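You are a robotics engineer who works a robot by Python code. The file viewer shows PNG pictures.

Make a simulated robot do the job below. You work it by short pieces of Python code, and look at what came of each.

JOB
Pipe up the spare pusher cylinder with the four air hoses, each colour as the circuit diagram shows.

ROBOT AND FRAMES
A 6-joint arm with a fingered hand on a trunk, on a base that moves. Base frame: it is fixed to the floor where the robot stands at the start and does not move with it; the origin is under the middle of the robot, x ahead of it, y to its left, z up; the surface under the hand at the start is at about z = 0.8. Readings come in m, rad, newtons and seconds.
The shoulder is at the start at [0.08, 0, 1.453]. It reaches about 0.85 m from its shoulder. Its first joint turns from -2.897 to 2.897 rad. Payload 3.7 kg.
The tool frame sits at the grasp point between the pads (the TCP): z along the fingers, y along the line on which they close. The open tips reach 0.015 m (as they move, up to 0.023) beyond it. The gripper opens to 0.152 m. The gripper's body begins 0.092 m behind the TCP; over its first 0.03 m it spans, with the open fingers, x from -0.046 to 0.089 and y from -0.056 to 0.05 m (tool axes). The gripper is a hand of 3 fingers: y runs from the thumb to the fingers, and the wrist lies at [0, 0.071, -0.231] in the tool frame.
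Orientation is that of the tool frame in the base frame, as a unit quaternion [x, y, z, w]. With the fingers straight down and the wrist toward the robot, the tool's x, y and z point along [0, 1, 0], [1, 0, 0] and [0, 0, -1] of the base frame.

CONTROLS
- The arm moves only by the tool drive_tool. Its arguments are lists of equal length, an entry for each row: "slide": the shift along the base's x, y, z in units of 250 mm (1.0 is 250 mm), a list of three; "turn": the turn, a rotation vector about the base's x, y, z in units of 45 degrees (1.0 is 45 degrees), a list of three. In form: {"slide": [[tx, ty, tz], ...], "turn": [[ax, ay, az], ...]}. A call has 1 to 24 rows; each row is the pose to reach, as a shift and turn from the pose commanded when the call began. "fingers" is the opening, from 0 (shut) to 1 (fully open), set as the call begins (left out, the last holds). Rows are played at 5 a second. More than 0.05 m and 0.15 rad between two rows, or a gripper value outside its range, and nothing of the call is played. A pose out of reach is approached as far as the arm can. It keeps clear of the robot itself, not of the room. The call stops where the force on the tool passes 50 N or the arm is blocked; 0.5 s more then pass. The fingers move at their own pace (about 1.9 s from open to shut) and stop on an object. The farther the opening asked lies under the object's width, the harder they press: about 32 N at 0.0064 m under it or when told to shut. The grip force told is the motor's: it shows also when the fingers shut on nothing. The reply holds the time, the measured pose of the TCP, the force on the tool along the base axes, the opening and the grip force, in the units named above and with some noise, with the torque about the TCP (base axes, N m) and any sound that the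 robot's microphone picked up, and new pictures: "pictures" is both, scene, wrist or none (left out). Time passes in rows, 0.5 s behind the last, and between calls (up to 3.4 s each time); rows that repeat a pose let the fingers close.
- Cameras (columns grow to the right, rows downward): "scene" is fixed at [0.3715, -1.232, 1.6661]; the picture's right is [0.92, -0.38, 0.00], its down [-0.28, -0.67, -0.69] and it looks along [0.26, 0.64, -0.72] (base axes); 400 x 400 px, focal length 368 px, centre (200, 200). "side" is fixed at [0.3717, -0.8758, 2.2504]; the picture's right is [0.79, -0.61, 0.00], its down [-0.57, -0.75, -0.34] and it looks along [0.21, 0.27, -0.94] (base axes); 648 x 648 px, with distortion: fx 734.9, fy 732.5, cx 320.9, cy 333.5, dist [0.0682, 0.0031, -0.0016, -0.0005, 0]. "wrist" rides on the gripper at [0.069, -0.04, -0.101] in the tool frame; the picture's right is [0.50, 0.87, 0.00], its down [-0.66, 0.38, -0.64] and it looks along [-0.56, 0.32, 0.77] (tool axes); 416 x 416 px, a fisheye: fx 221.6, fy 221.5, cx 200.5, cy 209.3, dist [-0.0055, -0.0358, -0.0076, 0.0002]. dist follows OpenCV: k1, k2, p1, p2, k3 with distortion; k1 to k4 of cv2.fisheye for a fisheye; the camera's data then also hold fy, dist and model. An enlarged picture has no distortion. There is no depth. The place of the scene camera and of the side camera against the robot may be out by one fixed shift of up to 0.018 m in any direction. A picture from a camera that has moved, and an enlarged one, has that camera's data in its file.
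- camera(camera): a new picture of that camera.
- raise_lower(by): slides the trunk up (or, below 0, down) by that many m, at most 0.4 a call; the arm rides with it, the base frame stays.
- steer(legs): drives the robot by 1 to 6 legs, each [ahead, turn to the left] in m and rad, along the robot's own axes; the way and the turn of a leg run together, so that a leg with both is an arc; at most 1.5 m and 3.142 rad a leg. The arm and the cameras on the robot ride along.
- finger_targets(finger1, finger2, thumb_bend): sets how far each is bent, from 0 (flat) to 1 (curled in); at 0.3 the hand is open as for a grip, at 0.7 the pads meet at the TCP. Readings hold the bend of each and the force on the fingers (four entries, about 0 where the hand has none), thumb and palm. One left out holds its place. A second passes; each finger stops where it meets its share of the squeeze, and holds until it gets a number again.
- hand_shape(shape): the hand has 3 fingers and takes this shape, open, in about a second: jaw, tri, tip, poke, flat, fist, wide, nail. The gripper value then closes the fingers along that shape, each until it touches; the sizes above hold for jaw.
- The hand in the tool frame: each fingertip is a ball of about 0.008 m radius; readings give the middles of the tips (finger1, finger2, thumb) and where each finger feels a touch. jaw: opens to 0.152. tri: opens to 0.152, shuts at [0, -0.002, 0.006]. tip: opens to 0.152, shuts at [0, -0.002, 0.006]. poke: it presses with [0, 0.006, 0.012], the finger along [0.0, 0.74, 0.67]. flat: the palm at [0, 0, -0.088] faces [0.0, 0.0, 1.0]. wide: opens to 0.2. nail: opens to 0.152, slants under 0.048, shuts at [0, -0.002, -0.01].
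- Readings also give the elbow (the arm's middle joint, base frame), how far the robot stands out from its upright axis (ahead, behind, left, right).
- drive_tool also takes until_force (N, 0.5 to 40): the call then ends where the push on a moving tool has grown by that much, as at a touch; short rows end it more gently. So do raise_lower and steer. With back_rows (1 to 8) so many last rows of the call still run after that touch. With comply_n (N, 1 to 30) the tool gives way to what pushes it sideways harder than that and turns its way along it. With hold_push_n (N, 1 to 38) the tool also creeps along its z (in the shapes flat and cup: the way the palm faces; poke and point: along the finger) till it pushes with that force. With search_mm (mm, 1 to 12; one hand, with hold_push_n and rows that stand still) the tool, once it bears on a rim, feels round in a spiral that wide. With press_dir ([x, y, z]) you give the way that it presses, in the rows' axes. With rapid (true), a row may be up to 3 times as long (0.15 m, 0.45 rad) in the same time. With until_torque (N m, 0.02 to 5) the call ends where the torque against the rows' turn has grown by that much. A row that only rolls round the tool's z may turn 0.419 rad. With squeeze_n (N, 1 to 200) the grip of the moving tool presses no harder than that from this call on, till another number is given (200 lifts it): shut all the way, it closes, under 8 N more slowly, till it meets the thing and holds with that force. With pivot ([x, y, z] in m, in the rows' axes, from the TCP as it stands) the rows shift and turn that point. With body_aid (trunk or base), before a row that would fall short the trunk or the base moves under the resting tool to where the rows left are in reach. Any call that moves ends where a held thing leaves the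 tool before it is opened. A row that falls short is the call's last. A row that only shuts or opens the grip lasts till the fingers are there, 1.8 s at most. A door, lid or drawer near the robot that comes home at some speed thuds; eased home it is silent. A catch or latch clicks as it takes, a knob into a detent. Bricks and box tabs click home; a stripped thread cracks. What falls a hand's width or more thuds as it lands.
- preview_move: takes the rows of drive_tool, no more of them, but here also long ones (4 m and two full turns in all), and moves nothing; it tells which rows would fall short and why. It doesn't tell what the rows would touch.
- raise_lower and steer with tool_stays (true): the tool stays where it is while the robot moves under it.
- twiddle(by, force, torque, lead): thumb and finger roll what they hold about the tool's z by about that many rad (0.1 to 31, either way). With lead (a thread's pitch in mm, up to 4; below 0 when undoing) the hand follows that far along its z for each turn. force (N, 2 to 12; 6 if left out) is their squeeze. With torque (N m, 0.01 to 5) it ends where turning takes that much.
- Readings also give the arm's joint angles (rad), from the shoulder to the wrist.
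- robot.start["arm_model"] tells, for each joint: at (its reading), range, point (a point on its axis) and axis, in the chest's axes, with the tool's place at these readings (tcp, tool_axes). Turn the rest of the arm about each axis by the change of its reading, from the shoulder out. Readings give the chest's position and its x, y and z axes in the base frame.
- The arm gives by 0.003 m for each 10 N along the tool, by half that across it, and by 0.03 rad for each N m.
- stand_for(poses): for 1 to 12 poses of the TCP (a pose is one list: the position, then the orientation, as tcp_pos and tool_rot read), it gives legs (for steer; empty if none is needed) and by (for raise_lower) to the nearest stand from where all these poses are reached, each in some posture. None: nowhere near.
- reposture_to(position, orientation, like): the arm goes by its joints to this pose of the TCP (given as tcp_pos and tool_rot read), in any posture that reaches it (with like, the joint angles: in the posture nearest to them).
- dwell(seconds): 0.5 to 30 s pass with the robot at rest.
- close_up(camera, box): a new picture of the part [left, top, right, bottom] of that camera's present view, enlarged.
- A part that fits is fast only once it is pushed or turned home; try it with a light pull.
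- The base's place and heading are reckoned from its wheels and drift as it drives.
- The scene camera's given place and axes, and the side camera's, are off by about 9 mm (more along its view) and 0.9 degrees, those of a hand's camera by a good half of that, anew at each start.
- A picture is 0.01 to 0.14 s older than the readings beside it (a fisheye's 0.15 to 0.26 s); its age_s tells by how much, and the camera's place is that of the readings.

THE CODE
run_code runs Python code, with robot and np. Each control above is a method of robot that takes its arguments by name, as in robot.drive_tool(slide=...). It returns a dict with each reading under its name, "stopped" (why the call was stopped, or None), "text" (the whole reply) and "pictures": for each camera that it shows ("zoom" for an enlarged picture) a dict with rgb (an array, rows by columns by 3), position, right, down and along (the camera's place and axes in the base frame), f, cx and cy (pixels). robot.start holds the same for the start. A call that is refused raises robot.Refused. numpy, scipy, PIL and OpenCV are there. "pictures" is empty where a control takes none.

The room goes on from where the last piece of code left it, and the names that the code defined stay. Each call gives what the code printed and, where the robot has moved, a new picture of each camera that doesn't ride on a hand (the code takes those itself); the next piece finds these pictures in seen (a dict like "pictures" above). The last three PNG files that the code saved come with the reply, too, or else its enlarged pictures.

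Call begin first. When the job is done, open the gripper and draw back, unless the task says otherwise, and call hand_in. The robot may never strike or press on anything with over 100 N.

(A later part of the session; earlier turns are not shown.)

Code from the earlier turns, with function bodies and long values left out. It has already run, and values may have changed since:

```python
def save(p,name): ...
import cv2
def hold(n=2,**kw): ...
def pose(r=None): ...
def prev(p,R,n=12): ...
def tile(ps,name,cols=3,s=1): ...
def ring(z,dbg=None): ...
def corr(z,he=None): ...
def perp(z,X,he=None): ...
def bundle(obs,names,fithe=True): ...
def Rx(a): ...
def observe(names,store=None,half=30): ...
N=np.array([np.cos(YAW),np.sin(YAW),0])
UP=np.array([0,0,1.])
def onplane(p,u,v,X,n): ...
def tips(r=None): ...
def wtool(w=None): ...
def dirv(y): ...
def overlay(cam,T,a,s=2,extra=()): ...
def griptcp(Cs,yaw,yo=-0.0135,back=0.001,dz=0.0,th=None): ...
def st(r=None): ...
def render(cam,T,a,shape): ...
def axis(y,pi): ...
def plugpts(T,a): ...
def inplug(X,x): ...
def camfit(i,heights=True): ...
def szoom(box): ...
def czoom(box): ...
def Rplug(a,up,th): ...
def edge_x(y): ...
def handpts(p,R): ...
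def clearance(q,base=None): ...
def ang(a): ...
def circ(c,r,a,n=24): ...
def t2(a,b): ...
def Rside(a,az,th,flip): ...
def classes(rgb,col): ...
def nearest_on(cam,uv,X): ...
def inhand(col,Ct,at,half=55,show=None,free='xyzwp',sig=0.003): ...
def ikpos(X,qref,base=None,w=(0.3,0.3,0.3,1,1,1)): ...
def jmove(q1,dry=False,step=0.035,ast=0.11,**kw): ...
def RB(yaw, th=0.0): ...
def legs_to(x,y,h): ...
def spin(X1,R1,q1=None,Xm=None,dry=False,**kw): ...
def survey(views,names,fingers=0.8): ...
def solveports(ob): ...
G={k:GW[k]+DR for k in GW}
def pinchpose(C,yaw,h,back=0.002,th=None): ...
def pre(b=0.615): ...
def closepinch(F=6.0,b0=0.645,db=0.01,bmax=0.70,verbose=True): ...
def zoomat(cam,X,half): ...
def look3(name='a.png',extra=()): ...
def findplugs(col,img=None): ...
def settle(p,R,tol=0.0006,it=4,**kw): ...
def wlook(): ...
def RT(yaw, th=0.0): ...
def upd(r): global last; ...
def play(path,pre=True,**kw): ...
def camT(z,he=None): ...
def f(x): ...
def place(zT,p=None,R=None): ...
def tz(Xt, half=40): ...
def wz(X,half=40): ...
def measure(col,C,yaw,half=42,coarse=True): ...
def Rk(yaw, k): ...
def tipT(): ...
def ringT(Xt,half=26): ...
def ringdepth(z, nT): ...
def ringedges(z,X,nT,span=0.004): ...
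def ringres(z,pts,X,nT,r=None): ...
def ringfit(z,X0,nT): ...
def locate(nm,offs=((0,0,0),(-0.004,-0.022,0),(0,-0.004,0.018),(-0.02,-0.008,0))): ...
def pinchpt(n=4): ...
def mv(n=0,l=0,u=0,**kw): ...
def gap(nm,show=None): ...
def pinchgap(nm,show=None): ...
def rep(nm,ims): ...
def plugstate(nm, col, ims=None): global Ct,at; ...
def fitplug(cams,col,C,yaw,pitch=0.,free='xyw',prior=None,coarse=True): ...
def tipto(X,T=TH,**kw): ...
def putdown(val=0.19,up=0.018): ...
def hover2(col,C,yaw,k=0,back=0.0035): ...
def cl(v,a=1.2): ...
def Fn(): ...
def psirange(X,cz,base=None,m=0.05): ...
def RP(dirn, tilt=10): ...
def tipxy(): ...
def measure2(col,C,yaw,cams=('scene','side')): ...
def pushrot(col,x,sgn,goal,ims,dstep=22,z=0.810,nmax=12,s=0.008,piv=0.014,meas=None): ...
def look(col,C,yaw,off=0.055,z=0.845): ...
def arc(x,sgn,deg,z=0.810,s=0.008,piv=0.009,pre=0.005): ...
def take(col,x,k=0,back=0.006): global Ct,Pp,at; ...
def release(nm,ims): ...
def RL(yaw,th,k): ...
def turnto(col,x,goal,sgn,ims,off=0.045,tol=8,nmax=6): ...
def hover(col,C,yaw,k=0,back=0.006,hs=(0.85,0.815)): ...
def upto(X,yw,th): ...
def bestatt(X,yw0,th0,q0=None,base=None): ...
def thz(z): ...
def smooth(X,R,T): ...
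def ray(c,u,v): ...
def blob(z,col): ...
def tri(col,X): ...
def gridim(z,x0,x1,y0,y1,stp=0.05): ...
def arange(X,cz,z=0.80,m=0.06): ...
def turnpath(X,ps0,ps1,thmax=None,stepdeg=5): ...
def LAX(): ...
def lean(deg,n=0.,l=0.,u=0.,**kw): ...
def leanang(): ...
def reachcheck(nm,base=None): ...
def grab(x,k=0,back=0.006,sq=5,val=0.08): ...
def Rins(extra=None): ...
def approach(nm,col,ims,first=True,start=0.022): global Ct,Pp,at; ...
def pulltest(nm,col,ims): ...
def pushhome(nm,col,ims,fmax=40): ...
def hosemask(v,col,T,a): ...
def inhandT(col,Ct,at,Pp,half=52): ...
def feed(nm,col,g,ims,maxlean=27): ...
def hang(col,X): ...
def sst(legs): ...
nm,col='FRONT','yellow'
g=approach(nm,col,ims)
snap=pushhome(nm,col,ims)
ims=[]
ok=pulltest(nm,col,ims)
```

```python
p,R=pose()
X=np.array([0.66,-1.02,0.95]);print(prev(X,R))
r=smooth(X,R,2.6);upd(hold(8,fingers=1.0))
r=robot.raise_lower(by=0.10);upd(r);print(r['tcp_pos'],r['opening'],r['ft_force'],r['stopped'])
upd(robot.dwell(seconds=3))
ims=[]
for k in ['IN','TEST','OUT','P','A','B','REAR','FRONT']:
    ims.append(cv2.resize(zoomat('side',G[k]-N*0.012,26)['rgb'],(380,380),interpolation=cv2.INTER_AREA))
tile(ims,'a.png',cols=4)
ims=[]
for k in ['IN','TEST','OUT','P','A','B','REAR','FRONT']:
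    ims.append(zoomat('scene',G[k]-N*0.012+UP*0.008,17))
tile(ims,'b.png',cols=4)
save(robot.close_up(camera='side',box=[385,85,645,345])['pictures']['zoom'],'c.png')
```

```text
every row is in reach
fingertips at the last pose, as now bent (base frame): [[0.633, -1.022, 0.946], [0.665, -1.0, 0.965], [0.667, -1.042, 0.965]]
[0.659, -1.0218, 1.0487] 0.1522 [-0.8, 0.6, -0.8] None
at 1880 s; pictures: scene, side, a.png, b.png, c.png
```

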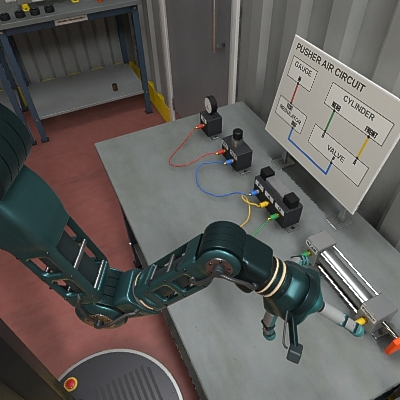

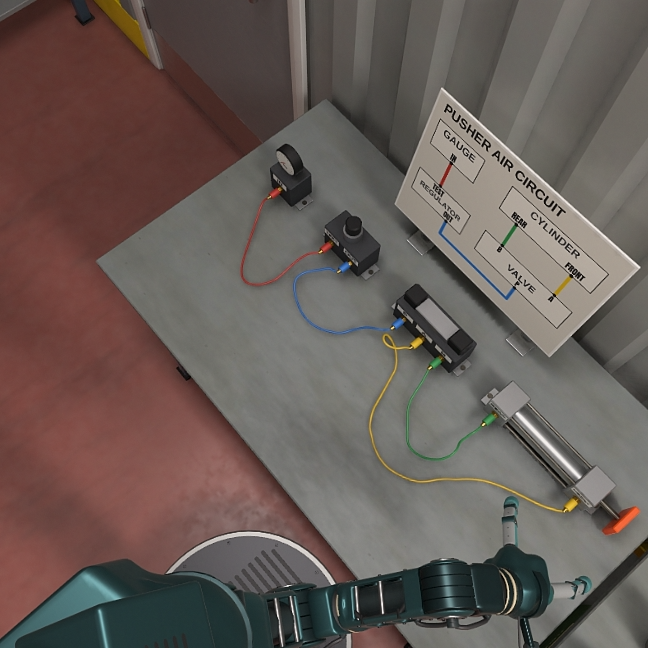

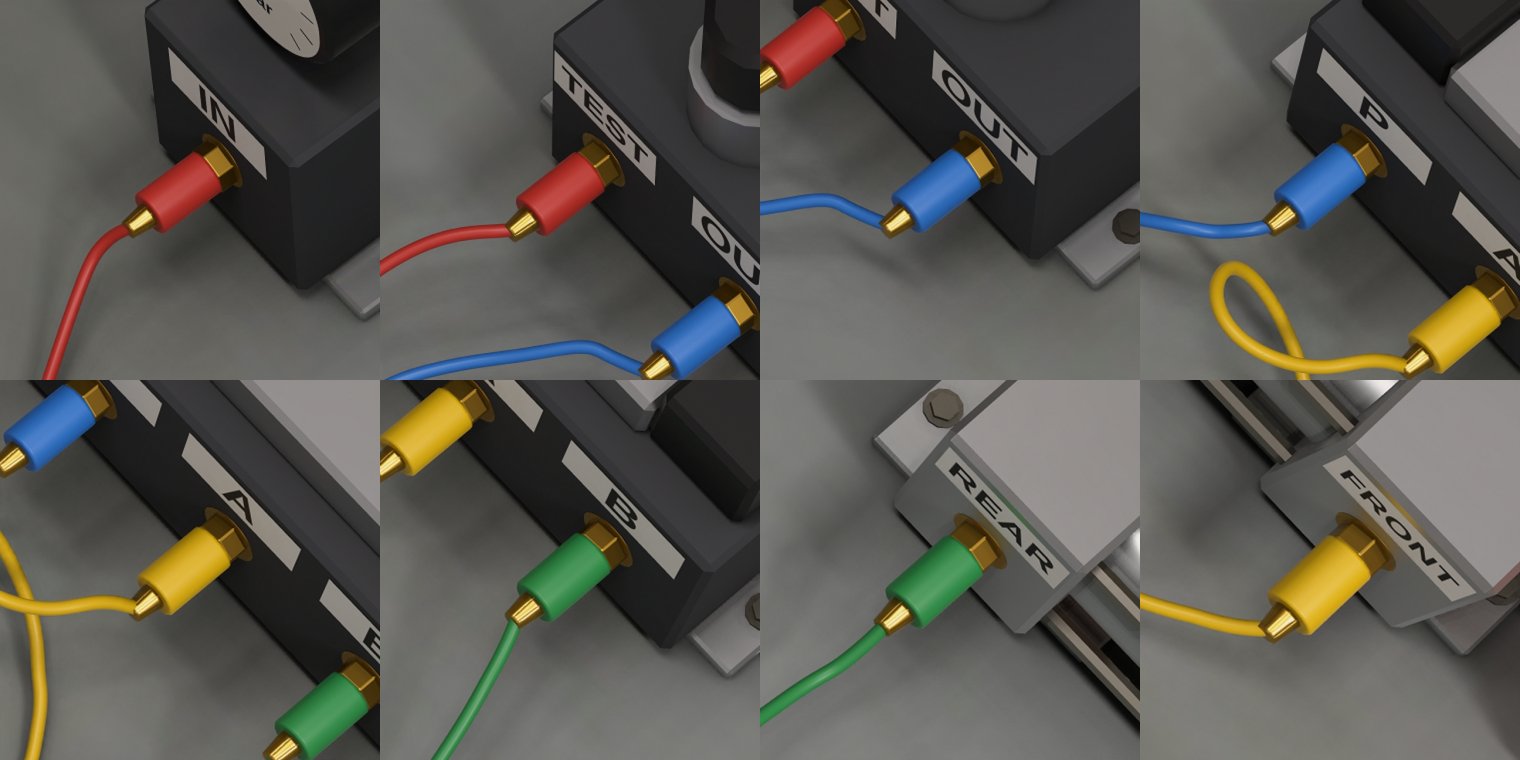

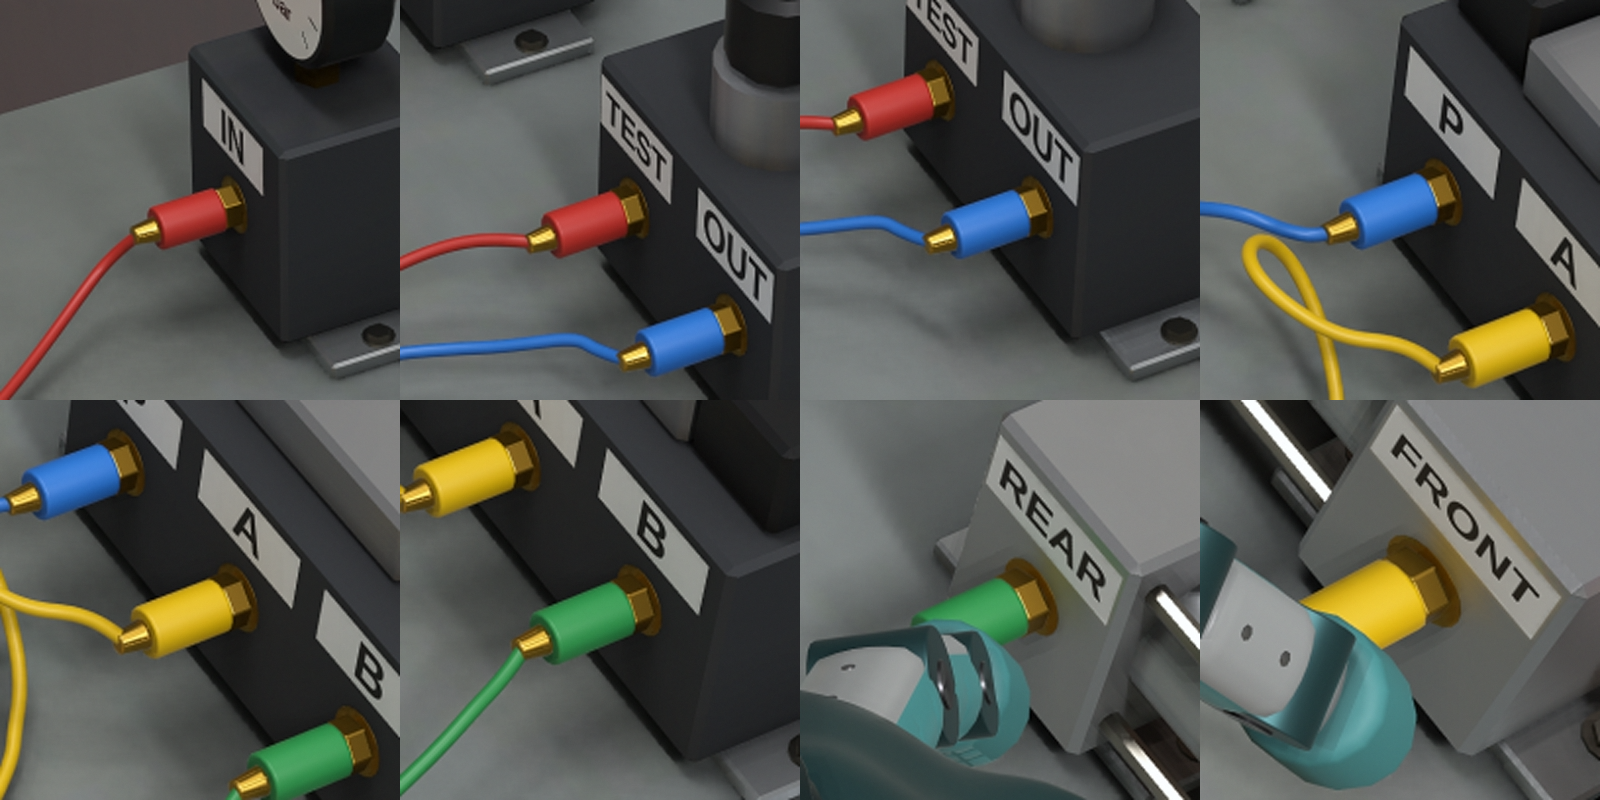

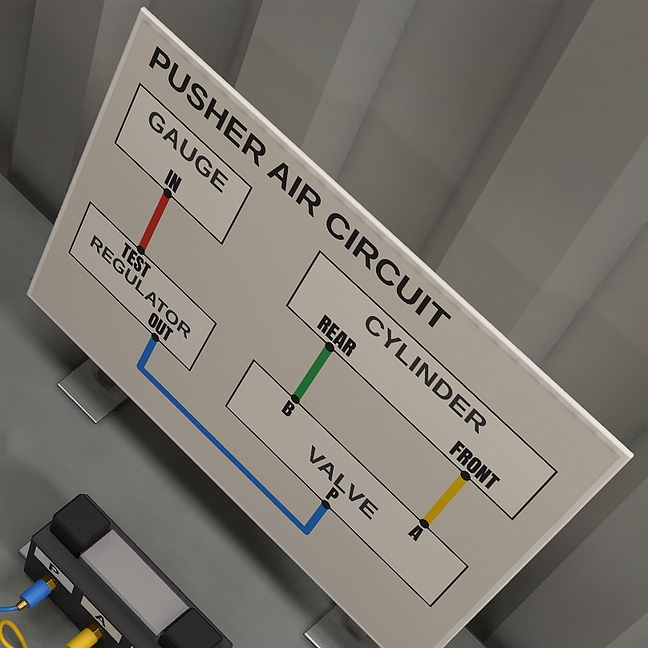

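Request:
hand_in()

```text
Handed in.
```

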